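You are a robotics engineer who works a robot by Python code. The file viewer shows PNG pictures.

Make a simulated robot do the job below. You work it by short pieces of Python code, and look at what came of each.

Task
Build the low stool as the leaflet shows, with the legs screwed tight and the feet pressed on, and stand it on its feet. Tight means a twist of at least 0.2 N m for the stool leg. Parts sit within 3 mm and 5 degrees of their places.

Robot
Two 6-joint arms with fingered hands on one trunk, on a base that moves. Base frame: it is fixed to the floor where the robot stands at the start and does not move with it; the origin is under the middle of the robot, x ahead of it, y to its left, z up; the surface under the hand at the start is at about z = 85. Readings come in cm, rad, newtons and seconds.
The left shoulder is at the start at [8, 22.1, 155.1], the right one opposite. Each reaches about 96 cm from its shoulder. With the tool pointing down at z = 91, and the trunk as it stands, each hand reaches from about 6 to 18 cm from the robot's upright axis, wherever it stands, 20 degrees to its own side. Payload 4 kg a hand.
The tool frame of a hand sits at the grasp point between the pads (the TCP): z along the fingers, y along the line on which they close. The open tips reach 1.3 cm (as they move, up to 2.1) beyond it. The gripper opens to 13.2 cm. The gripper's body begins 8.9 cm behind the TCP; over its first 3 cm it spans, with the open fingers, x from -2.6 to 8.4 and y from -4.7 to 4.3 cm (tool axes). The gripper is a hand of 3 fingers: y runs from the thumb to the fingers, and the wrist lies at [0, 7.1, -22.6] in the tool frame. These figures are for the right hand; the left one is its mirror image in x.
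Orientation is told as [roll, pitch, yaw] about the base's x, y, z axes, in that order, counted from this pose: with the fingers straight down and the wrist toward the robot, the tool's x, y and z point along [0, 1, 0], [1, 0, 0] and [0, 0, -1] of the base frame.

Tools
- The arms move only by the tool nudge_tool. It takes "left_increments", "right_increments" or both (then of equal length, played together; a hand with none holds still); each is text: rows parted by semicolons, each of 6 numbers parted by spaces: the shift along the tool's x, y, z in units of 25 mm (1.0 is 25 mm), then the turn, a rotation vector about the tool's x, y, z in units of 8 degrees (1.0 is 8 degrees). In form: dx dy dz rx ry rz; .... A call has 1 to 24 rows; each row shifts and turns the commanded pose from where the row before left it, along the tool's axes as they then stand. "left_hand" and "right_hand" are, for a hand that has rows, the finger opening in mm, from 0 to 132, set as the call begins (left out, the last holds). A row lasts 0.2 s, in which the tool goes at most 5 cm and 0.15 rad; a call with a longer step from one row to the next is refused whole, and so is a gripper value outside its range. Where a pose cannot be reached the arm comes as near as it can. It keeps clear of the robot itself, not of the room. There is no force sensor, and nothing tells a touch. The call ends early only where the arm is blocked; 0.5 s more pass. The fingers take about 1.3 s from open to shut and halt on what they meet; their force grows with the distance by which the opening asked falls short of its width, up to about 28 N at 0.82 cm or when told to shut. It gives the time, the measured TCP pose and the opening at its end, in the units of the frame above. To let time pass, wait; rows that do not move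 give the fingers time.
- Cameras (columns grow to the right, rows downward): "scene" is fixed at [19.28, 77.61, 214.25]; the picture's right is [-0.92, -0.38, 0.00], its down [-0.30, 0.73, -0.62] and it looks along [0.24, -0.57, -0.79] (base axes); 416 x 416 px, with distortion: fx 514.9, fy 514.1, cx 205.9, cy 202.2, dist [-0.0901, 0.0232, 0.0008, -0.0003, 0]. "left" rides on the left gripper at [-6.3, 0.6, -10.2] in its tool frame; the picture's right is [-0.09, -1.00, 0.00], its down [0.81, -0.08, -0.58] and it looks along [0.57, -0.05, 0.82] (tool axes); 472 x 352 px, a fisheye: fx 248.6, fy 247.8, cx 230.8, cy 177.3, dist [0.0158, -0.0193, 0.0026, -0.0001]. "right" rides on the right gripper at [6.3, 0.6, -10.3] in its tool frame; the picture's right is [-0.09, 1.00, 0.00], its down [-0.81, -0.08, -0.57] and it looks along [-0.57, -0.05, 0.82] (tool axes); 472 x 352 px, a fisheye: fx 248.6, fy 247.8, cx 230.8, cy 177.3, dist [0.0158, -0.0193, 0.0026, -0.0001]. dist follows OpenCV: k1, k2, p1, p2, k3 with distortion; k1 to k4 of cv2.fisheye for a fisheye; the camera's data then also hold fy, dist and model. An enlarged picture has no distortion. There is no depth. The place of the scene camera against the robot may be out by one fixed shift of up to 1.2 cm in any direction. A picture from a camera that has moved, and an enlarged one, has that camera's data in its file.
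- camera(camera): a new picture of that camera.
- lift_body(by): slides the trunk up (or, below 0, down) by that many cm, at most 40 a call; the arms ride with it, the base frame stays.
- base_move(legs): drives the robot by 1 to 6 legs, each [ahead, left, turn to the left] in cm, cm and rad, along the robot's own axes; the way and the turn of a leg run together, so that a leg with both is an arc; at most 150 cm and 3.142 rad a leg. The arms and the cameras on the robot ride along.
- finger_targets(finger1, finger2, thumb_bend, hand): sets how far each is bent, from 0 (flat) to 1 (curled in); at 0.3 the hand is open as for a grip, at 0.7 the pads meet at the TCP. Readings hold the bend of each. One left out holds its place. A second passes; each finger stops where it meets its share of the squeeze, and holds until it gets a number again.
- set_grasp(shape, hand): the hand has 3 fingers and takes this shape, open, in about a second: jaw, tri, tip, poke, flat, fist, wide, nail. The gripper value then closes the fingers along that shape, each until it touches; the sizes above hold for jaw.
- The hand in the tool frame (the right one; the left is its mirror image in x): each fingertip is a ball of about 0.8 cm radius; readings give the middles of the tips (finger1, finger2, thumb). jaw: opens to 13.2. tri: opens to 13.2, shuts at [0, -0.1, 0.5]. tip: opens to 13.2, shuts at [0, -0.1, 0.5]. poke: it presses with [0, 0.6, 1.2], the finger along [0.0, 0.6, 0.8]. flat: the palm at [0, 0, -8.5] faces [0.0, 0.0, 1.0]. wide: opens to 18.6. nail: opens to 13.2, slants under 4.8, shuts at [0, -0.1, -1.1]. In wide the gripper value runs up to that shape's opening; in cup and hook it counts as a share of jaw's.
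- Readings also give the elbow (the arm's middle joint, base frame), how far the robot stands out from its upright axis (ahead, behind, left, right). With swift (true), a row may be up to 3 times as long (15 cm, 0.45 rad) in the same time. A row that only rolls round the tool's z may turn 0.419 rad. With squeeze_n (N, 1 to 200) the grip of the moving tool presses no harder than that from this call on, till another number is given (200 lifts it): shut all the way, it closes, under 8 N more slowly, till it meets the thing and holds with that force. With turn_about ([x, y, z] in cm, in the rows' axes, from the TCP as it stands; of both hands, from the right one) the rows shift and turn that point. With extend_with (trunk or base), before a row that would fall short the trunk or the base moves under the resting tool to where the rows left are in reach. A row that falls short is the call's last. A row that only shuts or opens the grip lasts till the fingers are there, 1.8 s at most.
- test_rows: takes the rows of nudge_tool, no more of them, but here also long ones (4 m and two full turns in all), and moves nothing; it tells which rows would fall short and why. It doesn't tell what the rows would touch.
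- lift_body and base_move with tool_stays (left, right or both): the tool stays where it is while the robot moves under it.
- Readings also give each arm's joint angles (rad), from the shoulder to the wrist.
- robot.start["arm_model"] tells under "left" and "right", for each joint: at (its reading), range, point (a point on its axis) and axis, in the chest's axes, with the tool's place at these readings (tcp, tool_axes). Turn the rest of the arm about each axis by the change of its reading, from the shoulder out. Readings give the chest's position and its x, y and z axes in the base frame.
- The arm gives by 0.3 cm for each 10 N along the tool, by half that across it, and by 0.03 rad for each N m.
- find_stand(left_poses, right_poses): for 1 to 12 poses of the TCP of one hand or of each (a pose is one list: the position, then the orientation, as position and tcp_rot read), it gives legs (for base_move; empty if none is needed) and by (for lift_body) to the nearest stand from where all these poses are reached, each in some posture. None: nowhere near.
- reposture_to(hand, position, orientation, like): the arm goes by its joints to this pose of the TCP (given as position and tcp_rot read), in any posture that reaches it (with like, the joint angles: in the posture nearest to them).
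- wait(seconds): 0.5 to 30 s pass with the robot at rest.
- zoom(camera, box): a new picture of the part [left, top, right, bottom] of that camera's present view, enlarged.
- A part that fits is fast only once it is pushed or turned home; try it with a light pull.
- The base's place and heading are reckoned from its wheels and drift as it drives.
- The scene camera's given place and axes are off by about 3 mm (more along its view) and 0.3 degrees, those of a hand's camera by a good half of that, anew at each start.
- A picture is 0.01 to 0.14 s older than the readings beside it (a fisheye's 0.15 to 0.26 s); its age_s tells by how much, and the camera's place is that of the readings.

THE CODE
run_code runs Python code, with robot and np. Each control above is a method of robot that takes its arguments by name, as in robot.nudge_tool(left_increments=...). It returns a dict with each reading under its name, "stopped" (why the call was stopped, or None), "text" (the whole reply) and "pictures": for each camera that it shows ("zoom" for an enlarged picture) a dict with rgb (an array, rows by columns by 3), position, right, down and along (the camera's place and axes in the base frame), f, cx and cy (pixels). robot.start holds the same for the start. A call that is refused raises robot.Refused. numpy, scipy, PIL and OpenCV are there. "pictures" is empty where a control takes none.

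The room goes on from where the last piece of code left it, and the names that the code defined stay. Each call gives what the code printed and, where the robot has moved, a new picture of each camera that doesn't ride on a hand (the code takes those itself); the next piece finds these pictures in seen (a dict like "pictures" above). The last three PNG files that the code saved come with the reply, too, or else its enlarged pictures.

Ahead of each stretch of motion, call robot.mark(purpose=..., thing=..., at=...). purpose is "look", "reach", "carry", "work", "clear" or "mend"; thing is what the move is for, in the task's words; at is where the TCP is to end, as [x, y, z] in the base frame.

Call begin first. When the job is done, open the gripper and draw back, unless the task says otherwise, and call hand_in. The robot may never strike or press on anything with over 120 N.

Request:
begin()

```text
The code runs in /workdir/runs/start0.
clock: 0.0
left_position: [60.08, 22.02, 91.0]
left_tcp_rot: [0.0, 0.002, 0.0]
left_width: 13.17
left_shape: jaw
left_bend: [0.3, 0.3, 0.3]
left_fingertips: [[-1.16, 7.47, 0.44], [1.24, 7.43, 0.49], [0.04, -7.55, 0.33]]
left_joint angles: [0.0, 0.791, 0.0, 0.353, 0.0, -1.84, 0.0]
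left_elbow: [37.05, 22.15, 131.4]
right_position: [41.49, -52.73, 91.13]
right_tcp_rot: [0.0, 0.001, -0.001]
right_width: 13.18
right_shape: jaw
right_bend: [0.3, 0.3, 0.3]
right_fingertips: [[1.24, 7.39, 0.42], [-1.22, 7.31, 0.54], [0.03, -7.52, 0.39]]
right_joint angles: [0.653, 0.368, 0.0, 1.091, -0.443, -2.004, -0.726]
right_elbow: [21.92, -32.24, 121.33]
trunk travel left (down, up): [-80.4, 3.6]
robot x, y, heading: [0.03, -0.31, -0.003]
stands out: [72.7, 29.0, 29.1, 58.4]
chest position: [0.43, -0.23, 155.14]
chest axes: [[1.0, 0.0, -0.003], [0.0, 1.0, 0.0008], [0.003, -0.0008, 1.0]]
at 0 s; pictures: scene
```

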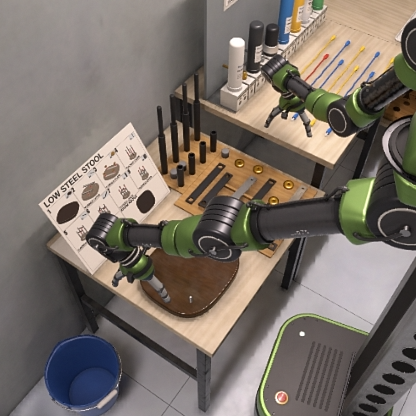

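```python
from PIL import Image
import json
def save(p,name,scale=1):
    im=Image.fromarray(p['rgb'])
    if scale!=1: im=im.resize((int(im.width*scale),int(im.height*scale)),Image.LANCZOS)
    im.save(name)
print(robot.start.keys())
print(robot.start['arm_model'])
r=robot.zoom(camera='scene',box=[30,115,180,265]); save(r['pictures']['zoom'],'a.png',2)
print(r['text']); print({k:v for k,v in r['pictures']['zoom'].items() if k!='rgb'}, r['pictures']['zoom']['rgb'].shape)
r=robot.zoom(camera='scene',box=[145,65,325,245]); save(r['pictures']['zoom'],'b.png',2)
r=robot.camera(camera='left'); save(r['pictures']['left'],'c.png',2)
```

```text
dict_keys(['stopped', 'text', 'clock', 'left_position', 'left_tcp_rot', 'left_width', 'left_shape', 'left_bend', 'left_fingertips', 'left_joint angles', 'left_elbow', 'right_position', 'right_tcp_rot', 'right_width', 'right_shape', 'right_bend', 'right_fingertips', 'right_joint angles', 'right_elbow', 'trunk travel left (down, up)', 'robot x, y, heading', 'stands out', 'chest position', 'chest axes', 'pictures', 'arm_model'])
{'left': {'at': [0.0, 0.79063, 0.0, 0.35238, 0.0, -1.83958, 0.0], 'range': [[-1.8675, 1.8675], [-1.15192, 2.16421], [0.0, 0.0], [0.03491, 2.56563], [-2.86234, 2.86234], [-2.00713, 2.00713], [-3.00197, 3.00197]], 'point': [[7.5, 22.21, 10.38], [7.53, 22.2, 0.02], [15.55, 22.2, -7.87], [36.93, 22.18, -23.57], [45.34, 22.18, -31.54], [66.53, 22.17, -41.12], [62.05, 22.17, -46.5]], 'axis': [[-0.003, 0.0008, 1.0], [0.0, -1.0, 0.0008], [0.0, 0.0, 0.0], [0.0, -1.0, 0.0008], [-0.9112, 0.0003, 0.4121], [0.0, -1.0, 0.0007], [0.6392, 0.0005, 0.769]], 'slides': [False, False, False, False, False, False, False], 'tcp': [59.56, 22.15, -63.71], 'tool_axes': [[0.0001, 1.0, -0.0008], [1.0, -0.0001, 0.0047], [0.0047, -0.0008, -1.0]]},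 'right': {'at': [0.65206, 0.36757, 0.0, 1.09048, -0.44331, -2.00434, -0.72693], 'range': [[-1.8675, 1.8675], [-1.15192, 2.16421], [0.0, 0.0], [0.03491, 2.56563], [-2.86234, 2.86234], [-2.00713, 2.00713], [-3.00197, 3.00197]], 'point': [[7.5, -21.95, 10.41], [7.53, -21.96, 0.05], [10.78, -24.42, -10.43], [21.16, -32.32, -33.53], [29.48, -38.66, -38.5], [47.85, -52.69, -41.05], [43.38, -52.69, -46.43]], 'axis': [[0.003, -0.0008, -1.0], [-0.6068, -0.7948, -0.0012], [0.0, 0.0, 0.0], [-0.6068, -0.7948, -0.0012], [0.7901, -0.6031, -0.1097], [-0.5111, -0.747, 0.4252], [-0.639, -0.0007, -0.7692]], 'slides': [False, False, False, False, False, False, False], 'tcp': [40.89, -52.7, -63.65], 'tool_axes': [[-0.0001, 1.0, -0.0008], [1.0, 0.0001, 0.005], [0.005, -0.0008, -1.0]]}}
2.73 times; it has an f, cx and cy of its own
{'position': array([ 19.28,  77.61, 214.25]), 'right': array([-0.9244, -0.3814,  0.    ]), 'down': array([-0.3001,  0.7273, -0.6172]), 'along': array([ 0.2354, -0.5705, -0.7868]), 'f': 1406.9, 'cx': 486.8, 'cy': 242.1, 'age_s': 0.03} (416, 416, 3)
at 0 s; pictures: a.png, b.png, c.png
```

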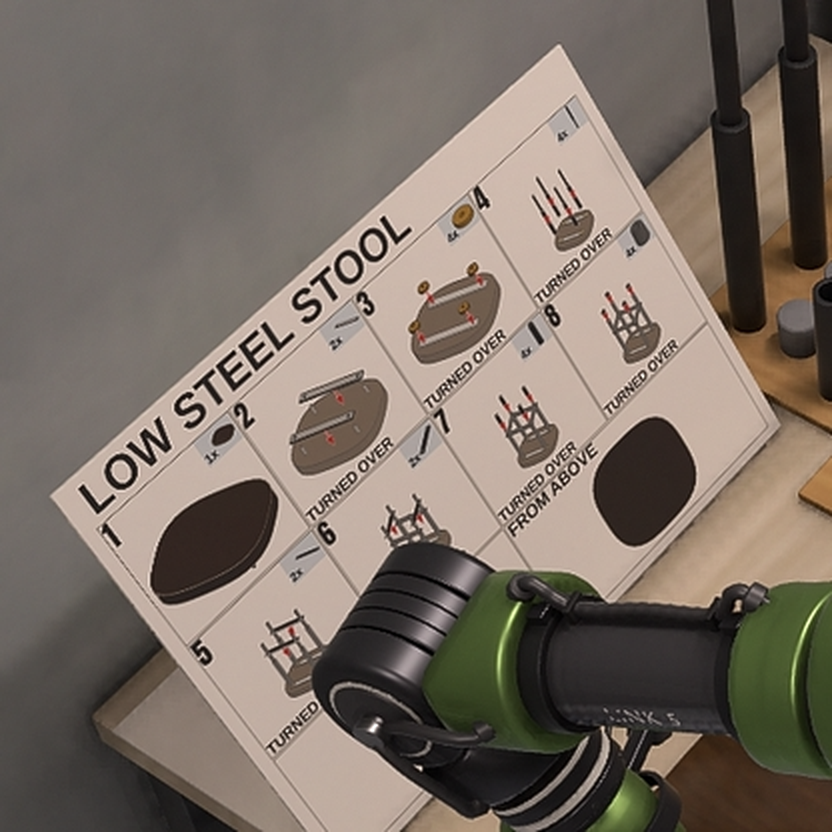

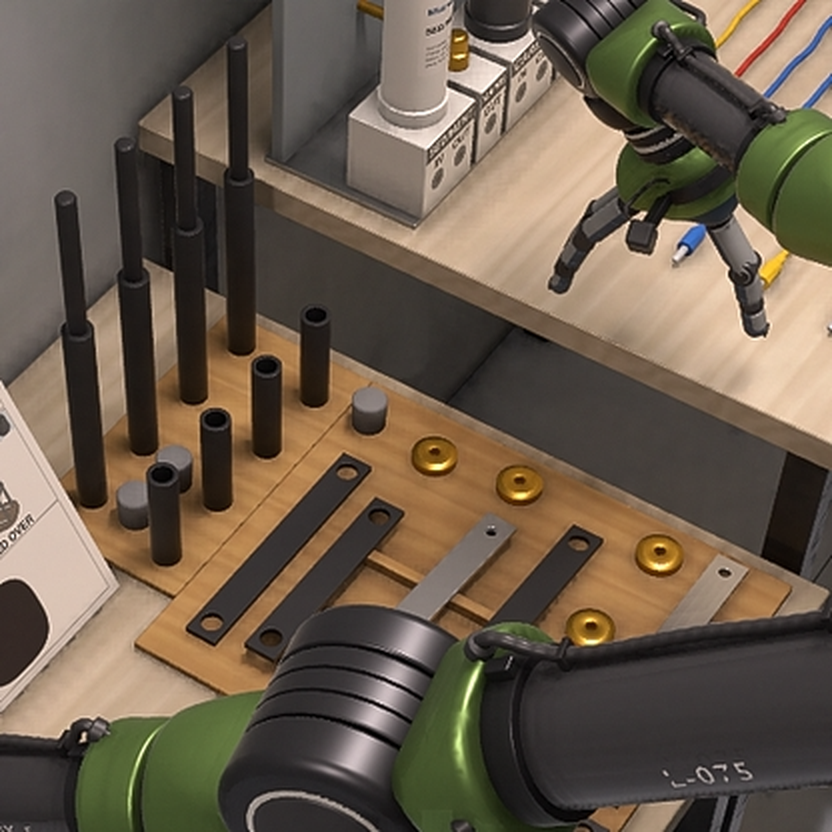

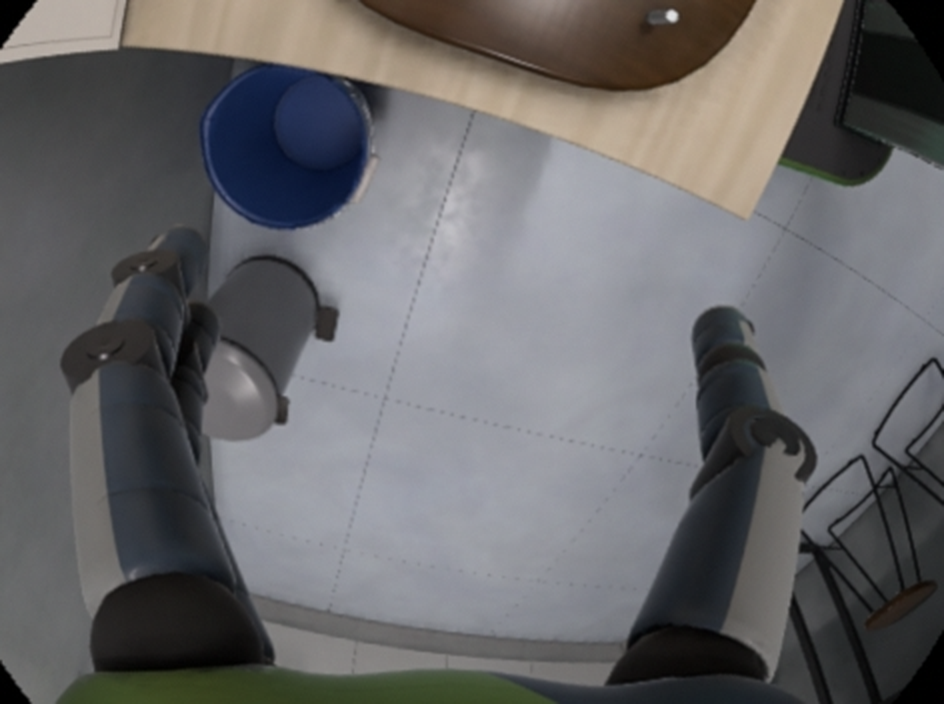

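```python
r=robot.zoom(camera='scene',box=[48,160,118,230]); save(r['pictures']['zoom'],'a.png',2.4)
r=robot.zoom(camera='scene',box=[92,125,162,195]); save(r['pictures']['zoom'],'b.png',2.4)
r=robot.zoom(camera='scene',box=[65,185,135,255]); save(r['pictures']['zoom'],'c.png',2.4)
```

```text
at 0 s; pictures: a.png, b.png, c.png
```

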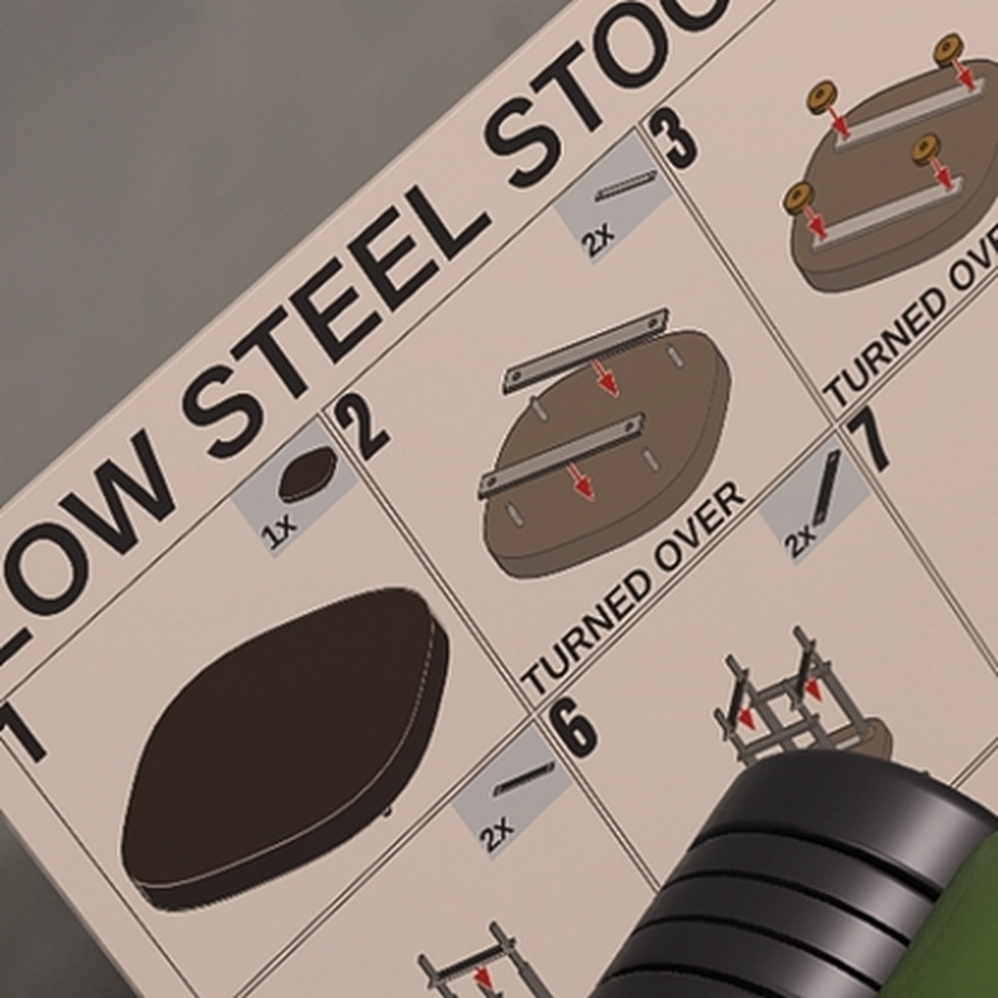

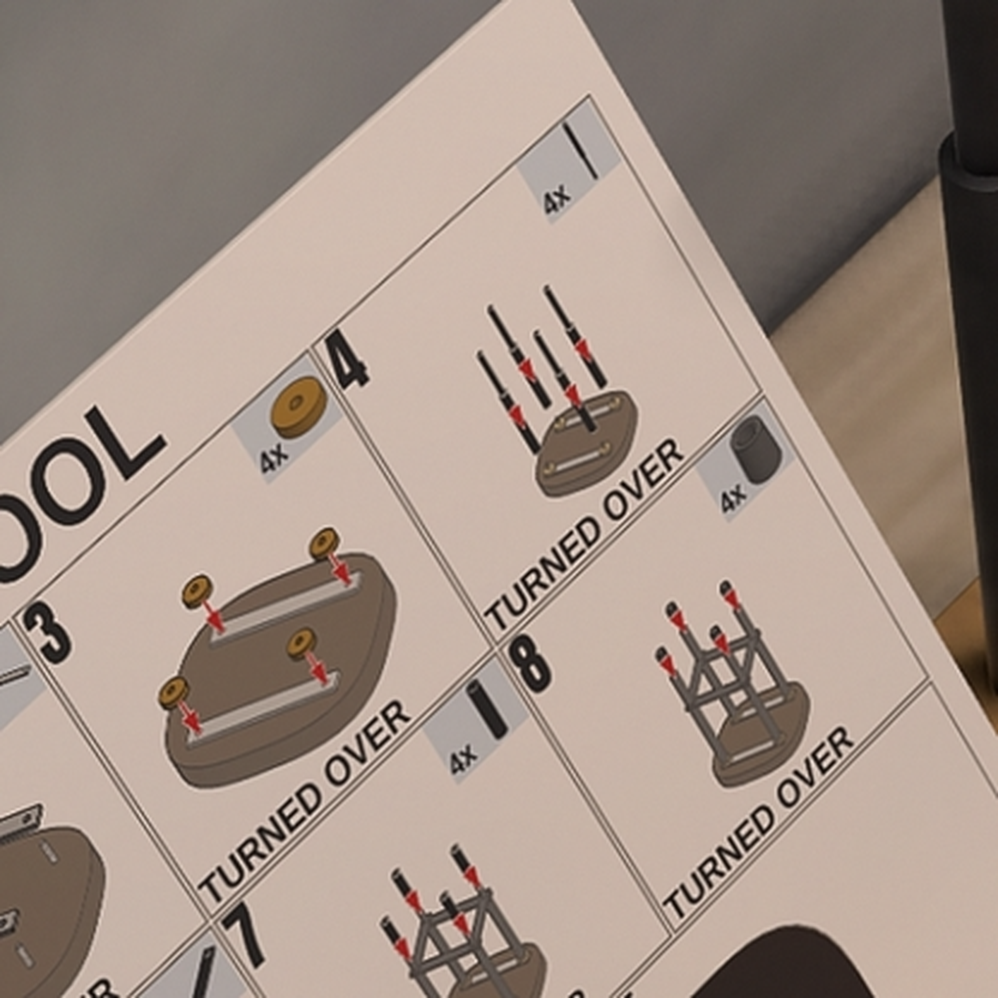

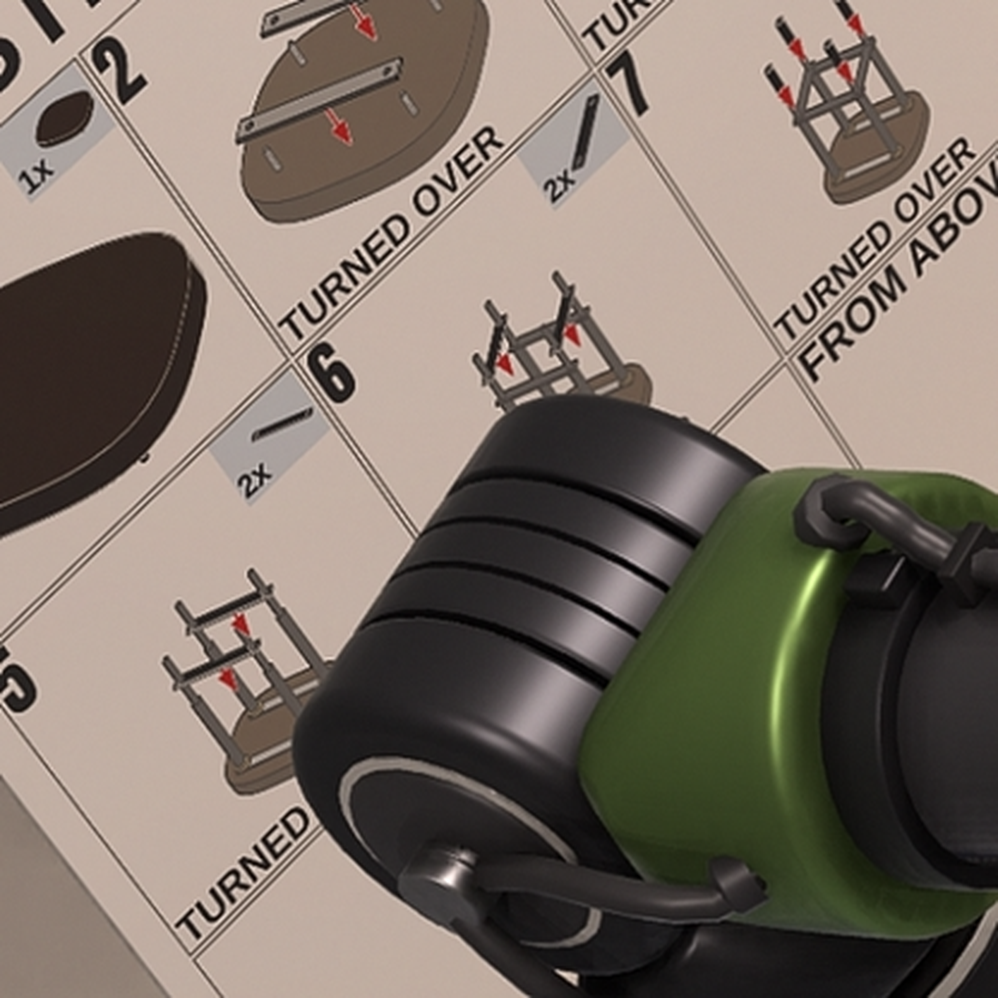

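```python
r=robot.zoom(camera='scene',box=[100,155,170,225]); save(r['pictures']['zoom'],'a.png',2.4)
r=robot.zoom(camera='scene',box=[120,170,320,370]); save(r['pictures']['zoom'],'b.png',2.4)
r=robot.camera(camera='right'); save(r['pictures']['right'],'c.png',2)
```

```text
at 0 s; pictures: a.png, b.png, c.png
```

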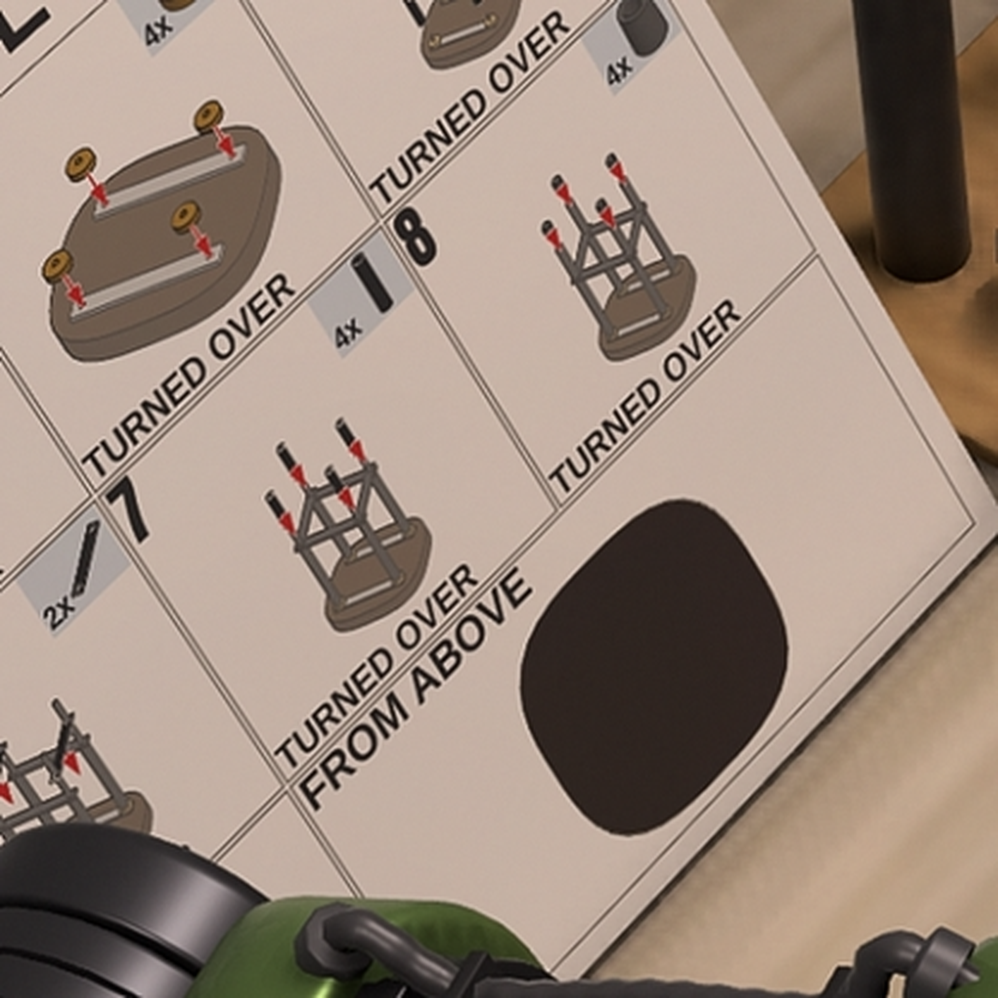

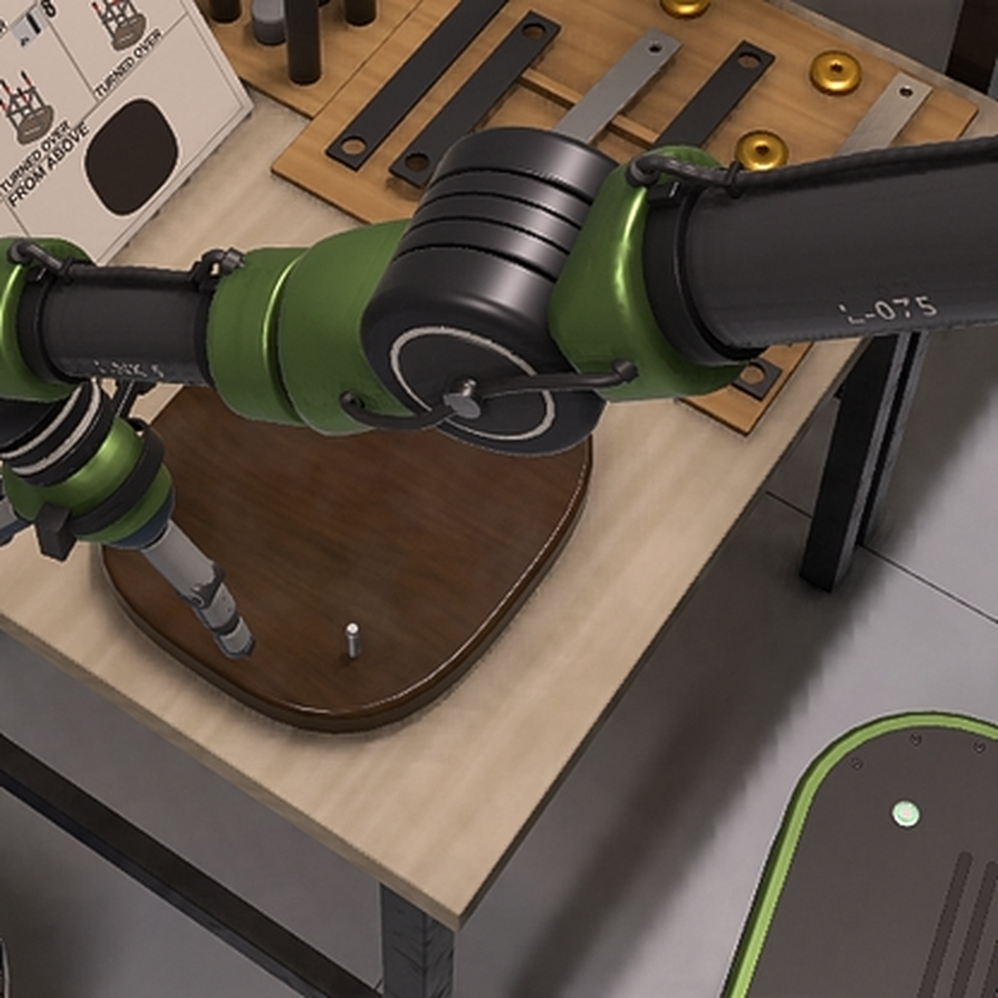

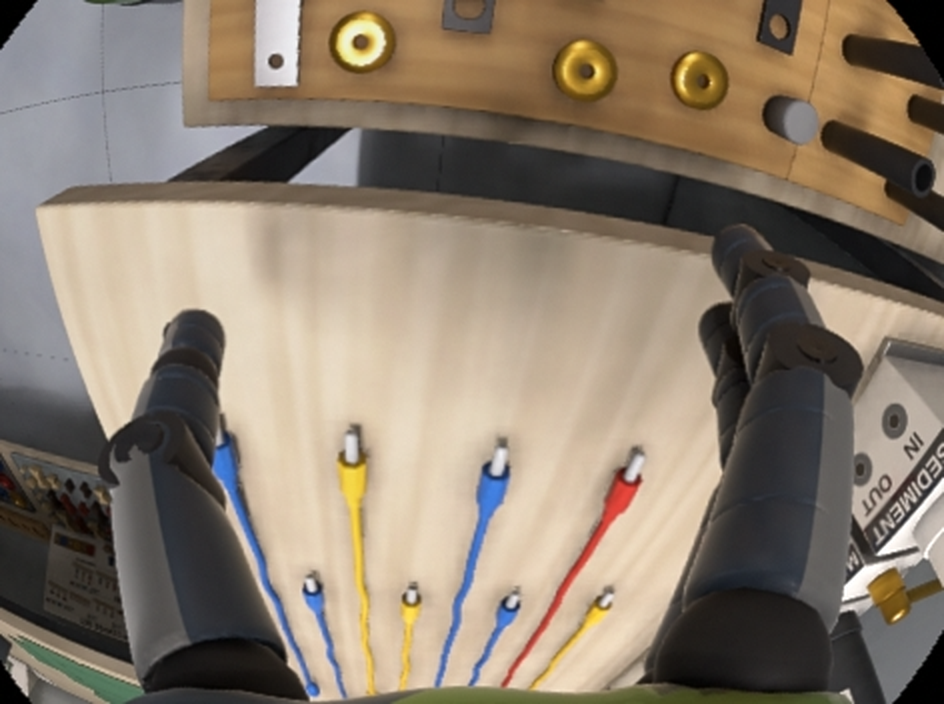

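```python
import cv2
from scipy.spatial.transform import Rotation as Rot
from scipy.optimize import least_squares
np.set_printoptions(precision=3,suppress=True,linewidth=150)
S0=robot.camera(camera='scene')['pictures']['scene']
L0=robot.camera(camera='left')['pictures']['left']
R0=robot.camera(camera='right')['pictures']['right']
for p in (S0,L0,R0): print({k:v for k,v in p.items() if k!='rgb'})
def Kof(p): return np.array([[p['f'],0,p['cx']],[0,p.get('fy',p['f']),p['cy']],[0,0,1.]])
def Rof(p):
    M=np.array([p['right'],p['down'],p['along']],float).T
    u,s,vt=np.linalg.svd(M); return u@vt
def ray(p,uv):
    uv=np.array(uv,float).reshape(-1,1,2); K=Kof(p)
    if 'dist' in p and p['dist'] is not None:
        if 'fish' in str(p.get('model','')):
            n=cv2.fisheye.undistortPoints(uv,K,np.array(p['dist'],float)[:4])
        else: n=cv2.undistortPoints(uv,K,np.array(p['dist'],float))
    else: n=cv2.undistortPoints(uv,K,None)
    n=n.reshape(-1,2); d=np.c_[n,np.ones(len(n))]@Rof(p).T
    d/=np.linalg.norm(d,axis=1,keepdims=True)
    return d if len(d)>1 else d[0]
def proj(p,X):
    X=np.array(X,float).reshape(-1,3); c=(X-np.array(p['position']))@Rof(p); K=Kof(p)
    if 'dist' in p and p['dist'] is not None:
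        if 'fish' in str(p.get('model','')):
            k=p['dist']; r=np.hypot(c[:,0],c[:,1])+1e-12; th=np.arctan2(r,c[:,2])
            td=th*(1+k[0]*th**2+k[1]*th**4+k[2]*th**6+k[3]*th**8)
            uv=np.c_[K[0,0]*td*c[:,0]/r+K[0,2],K[1,1]*td*c[:,1]/r+K[1,2]]
        else: uv=cv2.projectPoints(c,np.zeros(3),np.zeros(3),K,np.array(p['dist'],float))[0].reshape(-1,2)
    else: uv=np.c_[K[0,0]*c[:,0]/c[:,2]+K[0,2],K[1,1]*c[:,1]/c[:,2]+K[1,2]]
    return uv if len(uv)>1 else uv[0]
def onz(p,uv,z):
    d=np.atleast_2d(ray(p,uv)); o=np.array(p['position']); X=o+d*((z-o[2])/d[:,2])[:,None]
    return X if len(X)>1 else X[0]
def tri(obs):
    A=np.zeros((3,3));b=np.zeros(3)
    for p,uv in obs:
        d=ray(p,uv);M=np.eye(3)-np.outer(d,d);A+=M;b+=M@np.array(p['position'])
    X=np.linalg.solve(A,b)
    return X,[round(float(np.linalg.norm(np.cross(X-np.array(p['position']),ray(p,uv)))),2) for p,uv in obs]
Z1=robot.zoom(camera='scene',box=[145,65,325,245])['pictures']['zoom']
Z2=robot.zoom(camera='scene',box=[120,170,320,370])['pictures']['zoom']
def px(u,v,s): return ((u+.5)/s-.5,(v+.5)/s-.5)
for n,a,b in [('w1',(434,454),(702,79)),('w2',(519,483),(586,70)),('w3',(659,552),(361,42)),('hole',(725,572),(276,61)),('foot',(370,402),(798,121)),('sleeve',(315,314),(921,173))]:
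    print(n,tri([(Z1,px(*a,2)),(R0,px(*b,2))]))
print('corner',tri([(Z2,px(457,917,2.4)),(L0,px(749,217,2))]))
print('stud',tri([(Z2,px(353,627,2.4)),(L0,px(672,16,2))]))
```

```text
{'position': array([ 19.28,  77.61, 214.25]), 'right': array([-0.924, -0.381,  0.   ]), 'down': array([-0.3  ,  0.727, -0.617]), 'along': array([ 0.235, -0.571, -0.787]), 'f': 514.9, 'cx': 205.9, 'cy': 202.2, 'fy': 514.1, 'dist': array([-0.09 ,  0.023,  0.001, -0.   ,  0.   ]), 'model': 'radial', 'age_s': 0.03}
{'position': array([ 60.87,  15.73, 101.31]), 'right': array([-0.996, -0.092,  0.001]), 'down': array([-0.075,  0.814,  0.576]), 'along': array([-0.054,  0.574, -0.817]), 'f': 248.6, 'cx': 230.8, 'cy': 177.3, 'fy': 247.8, 'dist': array([ 0.016, -0.019,  0.003, -0.   ]), 'model': 'fisheye', 'age_s': 0.227}
{'position': array([ 41.95, -46.61, 101.35]), 'right': array([ 0.996, -0.093, -0.003]), 'down': array([-0.074, -0.815,  0.575]), 'along': array([-0.056, -0.572, -0.818]), 'f': 248.6, 'cx': 230.8, 'cy': 177.3, 'fy': 247.8, 'dist': array([ 0.016, -0.019,  0.003, -0.   ]), 'model': 'fisheye', 'age_s': 0.161}
w1 (array([ 57.283, -48.534,  70.748]), [0.56, 0.56])
w2 (array([ 49.626, -48.133,  71.024]), [0.61, 0.61])
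w3 (array([ 36.896, -45.134,  71.841]), [0.62, 0.62])
hole (array([ 31.634, -45.205,  71.842]), [0.53, 0.53])
foot (array([ 63.944, -50.566,  72.286]), [0.46, 0.46])
sleeve (array([ 69.481, -51.532,  79.384]), [0.46, 0.46])
corner (array([39.214, 23.941, 69.626]), [0.45, 0.45])
stud (array([51.016, 12.29 , 76.359]), [0.2, 0.2])
at 0 s; pictures: 014_zoom.png, 015_zoom.png
```

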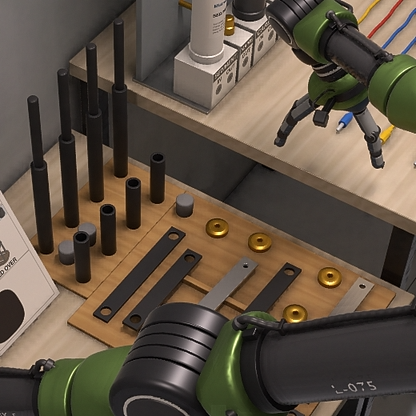

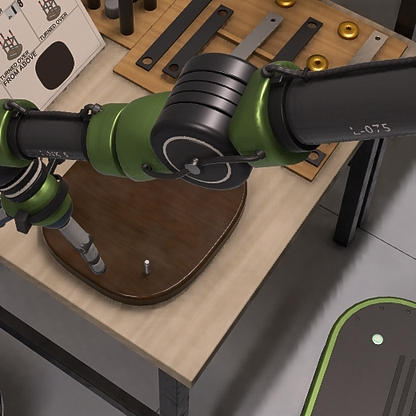

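```python
def zoom(cam,box): return robot.zoom(camera=cam,box=[int(round(b)) for b in box])['pictures']['zoom']
def ortho(ps,z,xr,yr,s=10,grid=5,name='a.png'):
    # image: up = +x, left = +y
    H=int((xr[1]-xr[0])*s);W=int((yr[1]-yr[0])*s)
    ii,jj=np.mgrid[0:H,0:W]
    X=np.stack([xr[1]-ii/s,yr[1]-jj/s,np.full(ii.shape,z,float)],-1).reshape(-1,3)
    out=np.zeros((H,W,3),np.uint8)
    for p in ps:
        if 'dist' in p and 'fish' not in str(p.get('model')):
            c=(X-np.array(p['position']))@Rof(p); x=c[:,0]/c[:,2];y=c[:,1]/c[:,2];k=p['dist'];r2=x*x+y*y
            g=1+k[0]*r2+k[1]*r2*r2
            uv=np.c_[p['f']*(x*g+2*k[2]*x*y+k[3]*(r2+2*x*x))+p['cx'],p['fy']*(y*g+k[2]*(r2+2*y*y)+2*k[3]*x*y)+p['cy']]
        else: uv=proj(p,X)
        uv=uv.reshape(H,W,2).astype(np.float32)
        im=cv2.remap(p['rgb'],uv[...,0],uv[...,1],cv2.INTER_CUBIC)
        h,w=p['rgb'].shape[:2]
        m=(uv[...,0]>=1)&(uv[...,0]<=w-2)&(uv[...,1]>=1)&(uv[...,1]<=h-2)
        out[m]=im[m]
    raw=out.copy()
    if grid:
        ov=out.copy()
        for x in np.arange(np.ceil(xr[0]/grid)*grid,xr[1],grid):
            i=int(round((xr[1]-x)*s)); cv2.line(ov,(0,i),(W,i),(0,255,255),1); cv2.putText(out,'%g'%x,(2,i-2),0,0.45,(255,255,0),1);cv2.putText(ov,'%g'%x,(2,i-2),0,0.45,(255,255,0),1)
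        for y in np.arange(np.ceil(yr[0]/grid)*grid,yr[1],grid):
            j=int(round((yr[1]-y)*s)); cv2.line(ov,(j,0),(j,H),(0,255,255),1); cv2.putText(out,'%g'%y,(j+2,12),0,0.45,(255,255,0),1);cv2.putText(ov,'%g'%y,(j+2,12),0,0.45,(255,255,0),1)
        out=cv2.addWeighted(out,0.7,ov,0.3,0)
    if name: Image.fromarray(out).save(name)
    return raw
def tiles(x0,y0,x1,y1,n=80):
    out=[]
    for u in range(x0,x1,n-8):
        for v in range(y0,y1,n-8):
            uu=min(u,416-n);vv=min(v,416-n)
            out.append(zoom('scene',[uu,vv,uu+n,vv+n]))
    return out
T0=tiles(40,70,330,360)
ortho([S0]+T0,70.5,(20,105),(-70,35),s=10)
save(zoom('scene',[150,110,230,190]),'b.png',2.4)
save(zoom('scene',[205,140,285,220]),'c.png',2.4)
```

```text
at 0 s; pictures: a.png, b.png, c.png
```

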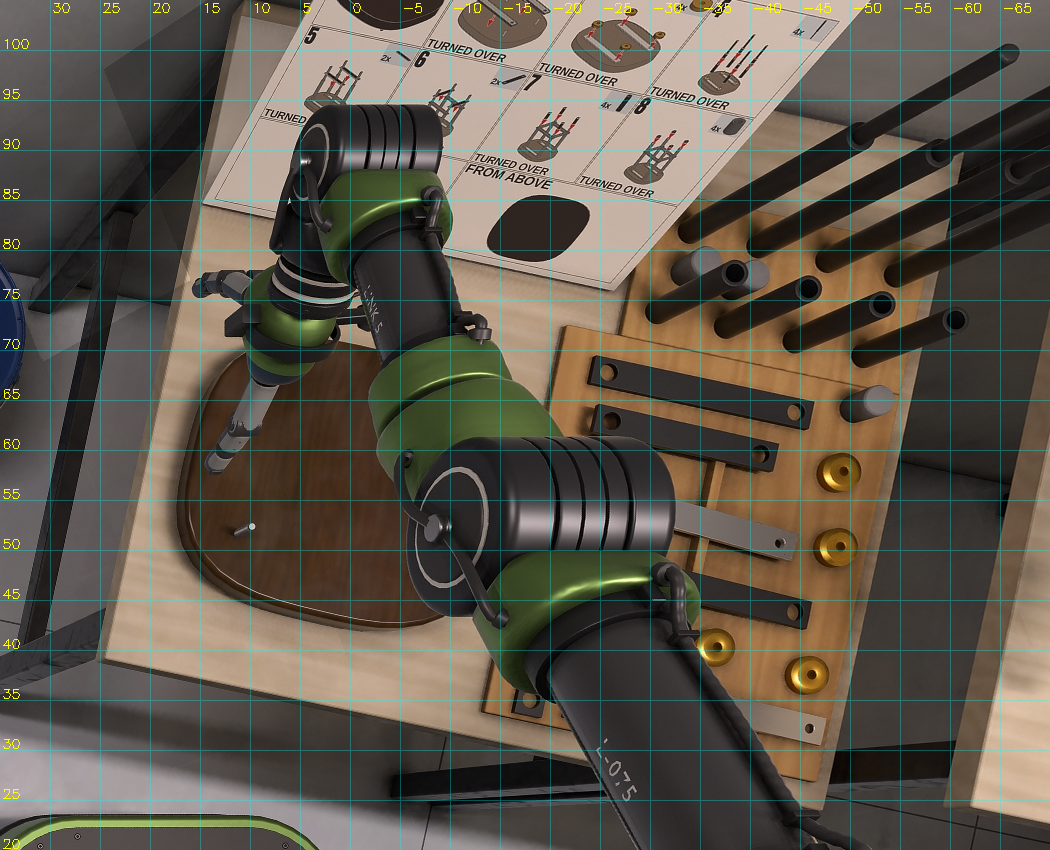

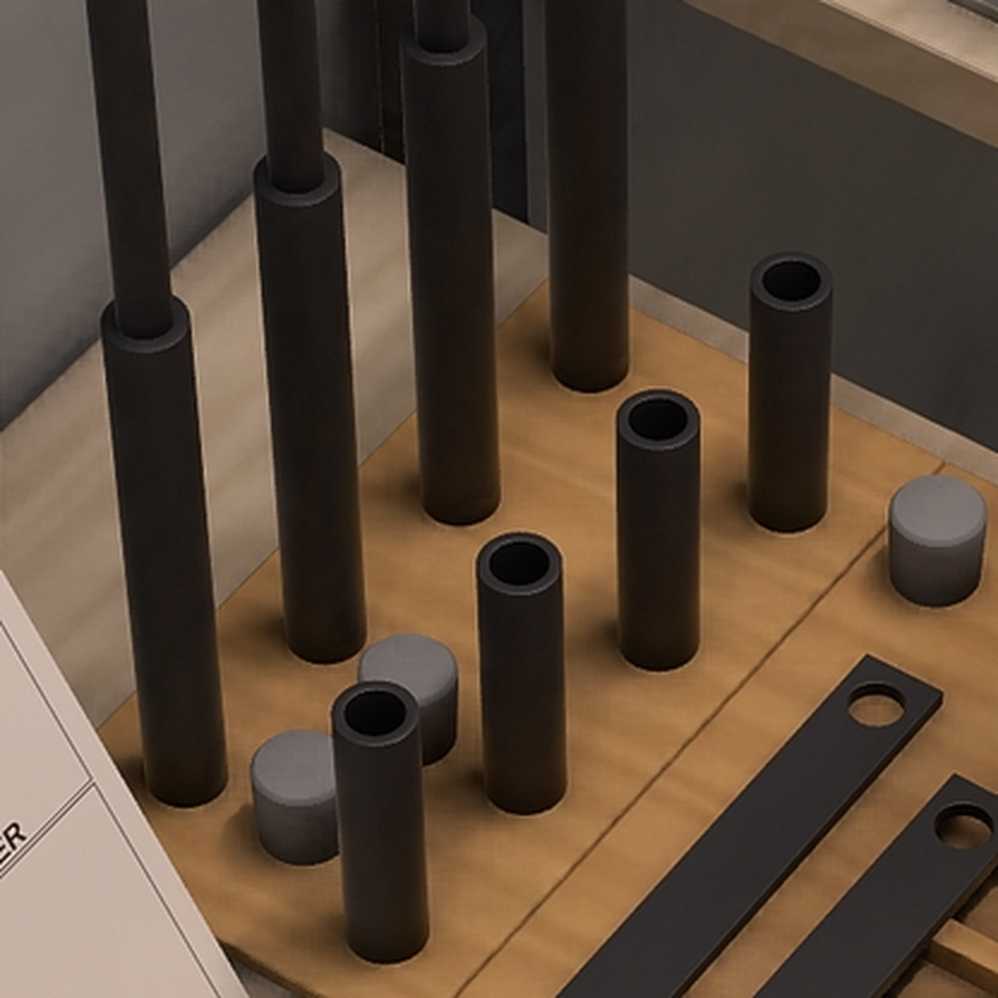

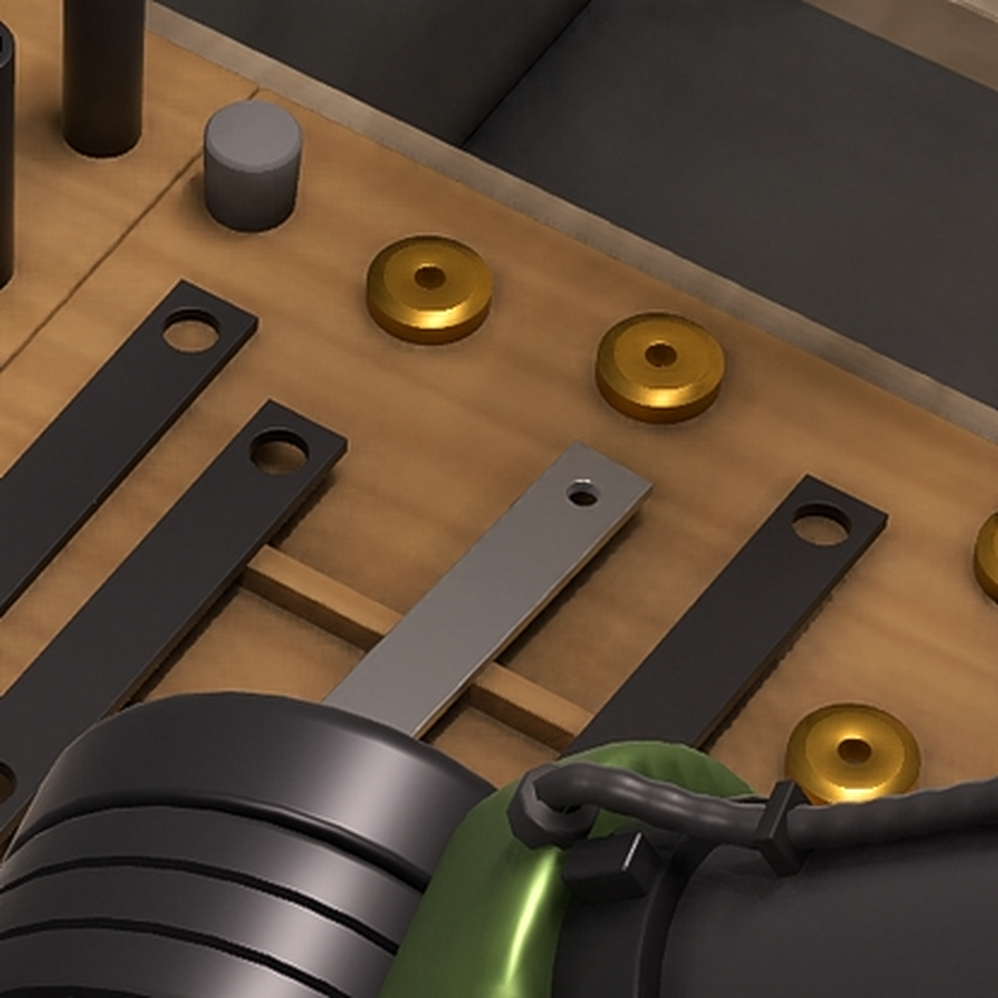

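```python
import time
AM=robot.start['arm_model']
RB=np.array([[0,1,0],[1,0,0],[0,0,-1.]]).T  # columns tool x,y,z at rpy 0
def Rrpy(rpy): return Rot.from_euler('xyz',rpy).as_matrix()@RB
def rpyR(R): return Rot.from_matrix(R@RB.T).as_euler('xyz')
def Ry(deg): return Rrpy([0,0,np.radians(deg)])
def rodr(a,t):
    K=np.array([[0,-a[2],a[1]],[a[2],0,-a[0]],[-a[1],a[0],0]]);return np.eye(3)+np.sin(t)*K+(1-np.cos(t))*K@K
IDX=[0,1,3,4,5,6]
def fk(h,q,full=False):
    m=AM[h];R=np.eye(3);t=np.zeros(3);pts=[];axs=[]
    for i in range(7):
        p=np.array(m['point'][i]);a=np.array(m['axis'][i])
        pts.append(R@p+t)
        if i==2: axs.append(np.zeros(3));continue
        a=a/np.linalg.norm(a);axs.append(R@a)
        Ri=rodr(a,q[i]-m['at'][i]); t=R@(p-Ri@p)+t;R=R@Ri
    P=R@np.array(m['tcp'])+t; Rt=R@np.array(m['tool_axes']).T
    return (P,Rt,np.array(pts),np.array(axs)) if full else (P,Rt)
def ik(h,P,R,q0,it=60):
    q=np.array(q0,float);rg=np.array(AM[h]['range'])
    for k in range(it):
        p,r,pts,axs=fk(h,q,True)
        e=np.r_[(P-p)/30,Rot.from_matrix(R@r.T).as_rotvec()]
        if np.linalg.norm(e)<2e-4:break
        J=np.array([np.r_[np.cross(axs[i],p-pts[i])/30,axs[i]] for i in IDX]).T
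        dq=J.T@np.linalg.solve(J@J.T+1e-4*np.eye(6),e)
        mx=np.abs(dq).max()
        if mx>0.4:dq*=0.4/mx
        q[IDX]+=dq;q=np.clip(q,rg[:,0],rg[:,1])
    return q,np.linalg.norm(e)
def margin(h,q):
    rg=np.array(AM[h]['range'])[IDX];return np.minimum(q[IDX]-rg[:,0],rg[:,1]-q[IDX]).min()
ST=robot.start
def chest(st=None):
    st=st or ST
    return np.array(st['chest position']),np.array(st['chest axes']).T
def ikw(h,P,R,q0,C=None):
    c,A=C or chest()
    return ik(h,A.T@(np.array(P,float)-c),A.T@R,q0)
def Cst(x,y,th,z): return np.array([x,y,z]),Rot.from_euler('z',th).as_matrix()
for h in ('left','right'):
    c,A=chest();p,r=fk(h,ST[h+'_joint angles']);print(c+A@p,ST[h+'_position'])
def yawrange(h,P,C,y0=None):
    best=None
    for y0 in ([0,60,-60] if y0 is None else [y0]):
        q,e=ikw(h,P,Ry(y0),AM[h]['at'],C)
        if e<1e-3:break
    else: return None
    out=[]
    for s in (-1,1):
        y=y0;qq=q.copy()
        while abs(y)<400:
            q2,e=ikw(h,P,Ry(y+5*s),qq,C)
            if e>1e-3 or np.abs(q2-qq).max()>0.5:break
            y+=5*s;qq=q2
        out.append(y)
    return out
for zc in (155,145):
  for P in [(51,12,98),(47,-8,98),(65,9,98),(62,-10,98),(52,12,75),(58,-35,72),(32,-35,72),(37,-45,72),(78,-54,98),(81,-33,98),(73,-31,78),(69,-51,78),(77,-35,73)]:
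    print(zc,P,'R',yawrange('right',P,Cst(0,0,0,zc)),'L',yawrange('left',P,Cst(0,0,0,zc)))
```

```text
[59.838 21.971 91.305] [60.08, 22.02, 91.0]
[ 41.144 -52.944  91.356] [41.49, -52.73, 91.13]
155 (51, 12, 98) R [-135, 0] L [55, 160]
155 (47, -8, 98) R [-150, -55] L [25, 135]
155 (65, 9, 98) R None L [45, 160]
155 (62, -10, 98) R [-160, 185] L None
155 (52, 12, 75) R None L None
155 (58, -35, 72) R None L None
155 (32, -35, 72) R [-205, 150] L None
155 (37, -45, 72) R [45, 135] L None
155 (78, -54, 98) R None L None
155 (81, -33, 98) R None L None
155 (73, -31, 78) R None L None
155 (69, -51, 78) R None L None
155 (77, -35, 73) R None L None
145 (51, 12, 98) R [-130, -40] L None
145 (47, -8, 98) R None L [50, 135]
145 (65, 9, 98) R [-145, -45] L [55, 160]
145 (62, -10, 98) R None L [25, 140]
145 (52, 12, 75) R None L [-185, 160]
145 (58, -35, 72) R None L None
145 (32, -35, 72) R [-200, 145] L None
145 (37, -45, 72) R [-210, 135] L None
145 (78, -54, 98) R None L None
145 (81, -33, 98) R None L None
145 (73, -31, 78) R None L None
145 (69, -51, 78) R None L None
145 (77, -35, 73) R None L None
at 0 s; pictures: none, as the robot has not moved
```

```python
def unit(v): v=np.array(v,float);return v/np.linalg.norm(v)
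az=np.radians(-62);a=np.array([np.cos(az),np.sin(az),0]);Zv=np.array([0,0,1.]);t=np.radians(28)
zt=a*np.sin(t)-Zv*np.cos(t);xt=a*np.cos(t)+Zv*np.sin(t);yt=np.cross(zt,xt)
RLp=np.c_[xt,yt,zt];PLp=np.array([18,54,96.])
q,e=ikw('left',PLp,RLp,[1.5,0.1,0,1.5,1,-1.3,1],Cst(0,0,0,155.1));print(q,e,rpyR(RLp))
q0=np.array(AM['left']['at'])
for s in np.linspace(0,1,8):
    p,r,pts,_=fk('left',q0+(q-q0)*s,True);print(p+[0,0,155.1],pts[5]+[0,0,155.1],r[:,2])
for q0_ in ([1.5,0.1,0,1.5,-1,-1.3,-1],[1.5,0.1,0,1.5,-1,-1.3,1],[1.5,0.1,0,1.5,1,-1.3,-1],[1.5,0.1,0,1.5,1,1.3,-1],[1.5,0.1,0,1.5,-1,1.3,-1]):
    print(ikw('left',PLp,RLp,q0_,Cst(0,0,0,155.1)))
```

```text
[ 1.593 -0.008  0.     1.642  0.827 -1.645  2.278] 3.6845413248280936e-05 [ 0.489  0.    -2.653]
[59.56 22.15 91.39] [ 66.53  22.17 113.98] [ 0.005 -0.001 -1.   ]
[58.254 34.001 89.824] [ 63.336  35.067 112.889] [ 0.044  0.111 -0.993]
[53.184 44.402 88.961] [ 56.998  46.323 112.215] [-0.02   0.186 -0.982]
[45.506 51.963 88.714] [ 48.199  55.146 111.987] [-0.131  0.167 -0.977]
[36.858 56.103 89.118] [ 37.814  61.002 112.229] [-0.21   0.043 -0.977]
[28.816 57.139 90.321] [ 26.819  63.663 112.96 ] [-0.188 -0.145 -0.972]
[22.427 56.041 92.541] [ 16.186  63.215 114.19 ] [-0.036 -0.323 -0.946]
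[18.    53.999 96.   ] [  6.789  60.033 115.926] [ 0.22  -0.415 -0.883]
(array([ 1.574,  0.104,  0.   ,  1.531,  0.827, -1.632, -3.002]), np.float64(1.0327668612903107))
(array([ 1.593, -0.008,  0.   ,  1.642,  0.827, -1.645,  2.278]), np.float64(2.9145959900708805e-05))
(array([ 1.574,  0.104,  0.   ,  1.531,  0.827, -1.632, -3.002]), np.float64(1.0327668612827317))
(array([ 1.543, -0.1  ,  0.   ,  2.071,  2.862,  1.834, -0.575]), np.float64(1.3688204567992794))
(array([ 1.594, -0.008,  0.   ,  1.642, -2.315,  1.646, -0.864]), np.float64(4.3388396634932884e-05))
at 0 s; pictures: none, as the robot has not moved
```

```python
robot.mark(purpose='look',thing='seat and parts',at=PLp.tolist())
ST=robot.reposture_to(hand='left',position=PLp.tolist(),orientation=rpyR(RLp).tolist(),like=q.tolist())
print(ST['text'])
S1=robot.camera(camera='scene')['pictures']['scene']
T1=tiles(40,70,330,360)
ortho([S1]+T1,70.5,(20,105),(-70,35),s=10)
save(zoom('scene',[130,200,250,320]),'b.png',2.4)
save(zoom('scene',[190,150,310,270]),'c.png',2.4)
```

```text
clock: 4.5
left_position: [18.03, 54.07, 96.0]
left_tcp_rot: [0.484, -0.005, -2.654]
left_width: 13.17
left_shape: jaw
left_bend: [0.3, 0.3, 0.3]
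left_fingertips: [[-1.16, 7.47, 0.44], [1.24, 7.43, 0.49], [0.04, -7.55, 0.33]]
left_joint angles: [1.604, -0.005, 0.0, 1.639, 0.827, -1.653, 2.267]
left_elbow: [7.76, 25.87, 117.61]
right_position: [41.45, -52.68, 91.17]
right_tcp_rot: [0.0, 0.001, -0.001]
right_width: 13.18
right_shape: jaw
right_bend: [0.3, 0.3, 0.3]
right_fingertips: [[1.24, 7.39, 0.42], [-1.22, 7.31, 0.54], [0.03, -7.52, 0.39]]
right_joint angles: [0.651, 0.374, 0.0, 1.079, -0.443, -2.002, -0.724]
right_elbow: [21.75, -32.28, 121.64]
trunk travel left (down, up): [-80.4, 3.6]
robot x, y, heading: [0.03, -0.31, -0.003]
stands out: [55.2, 29.0, 66.1, 58.4]
chest position: [0.24, -0.04, 155.15]
chest axes: [[1.0, 0.0, -0.0014], [0.0, 1.0, 0.0001], [0.0014, -0.0001, 1.0]]
at 4 s; pictures: scene, a.png, b.png, c.png
```

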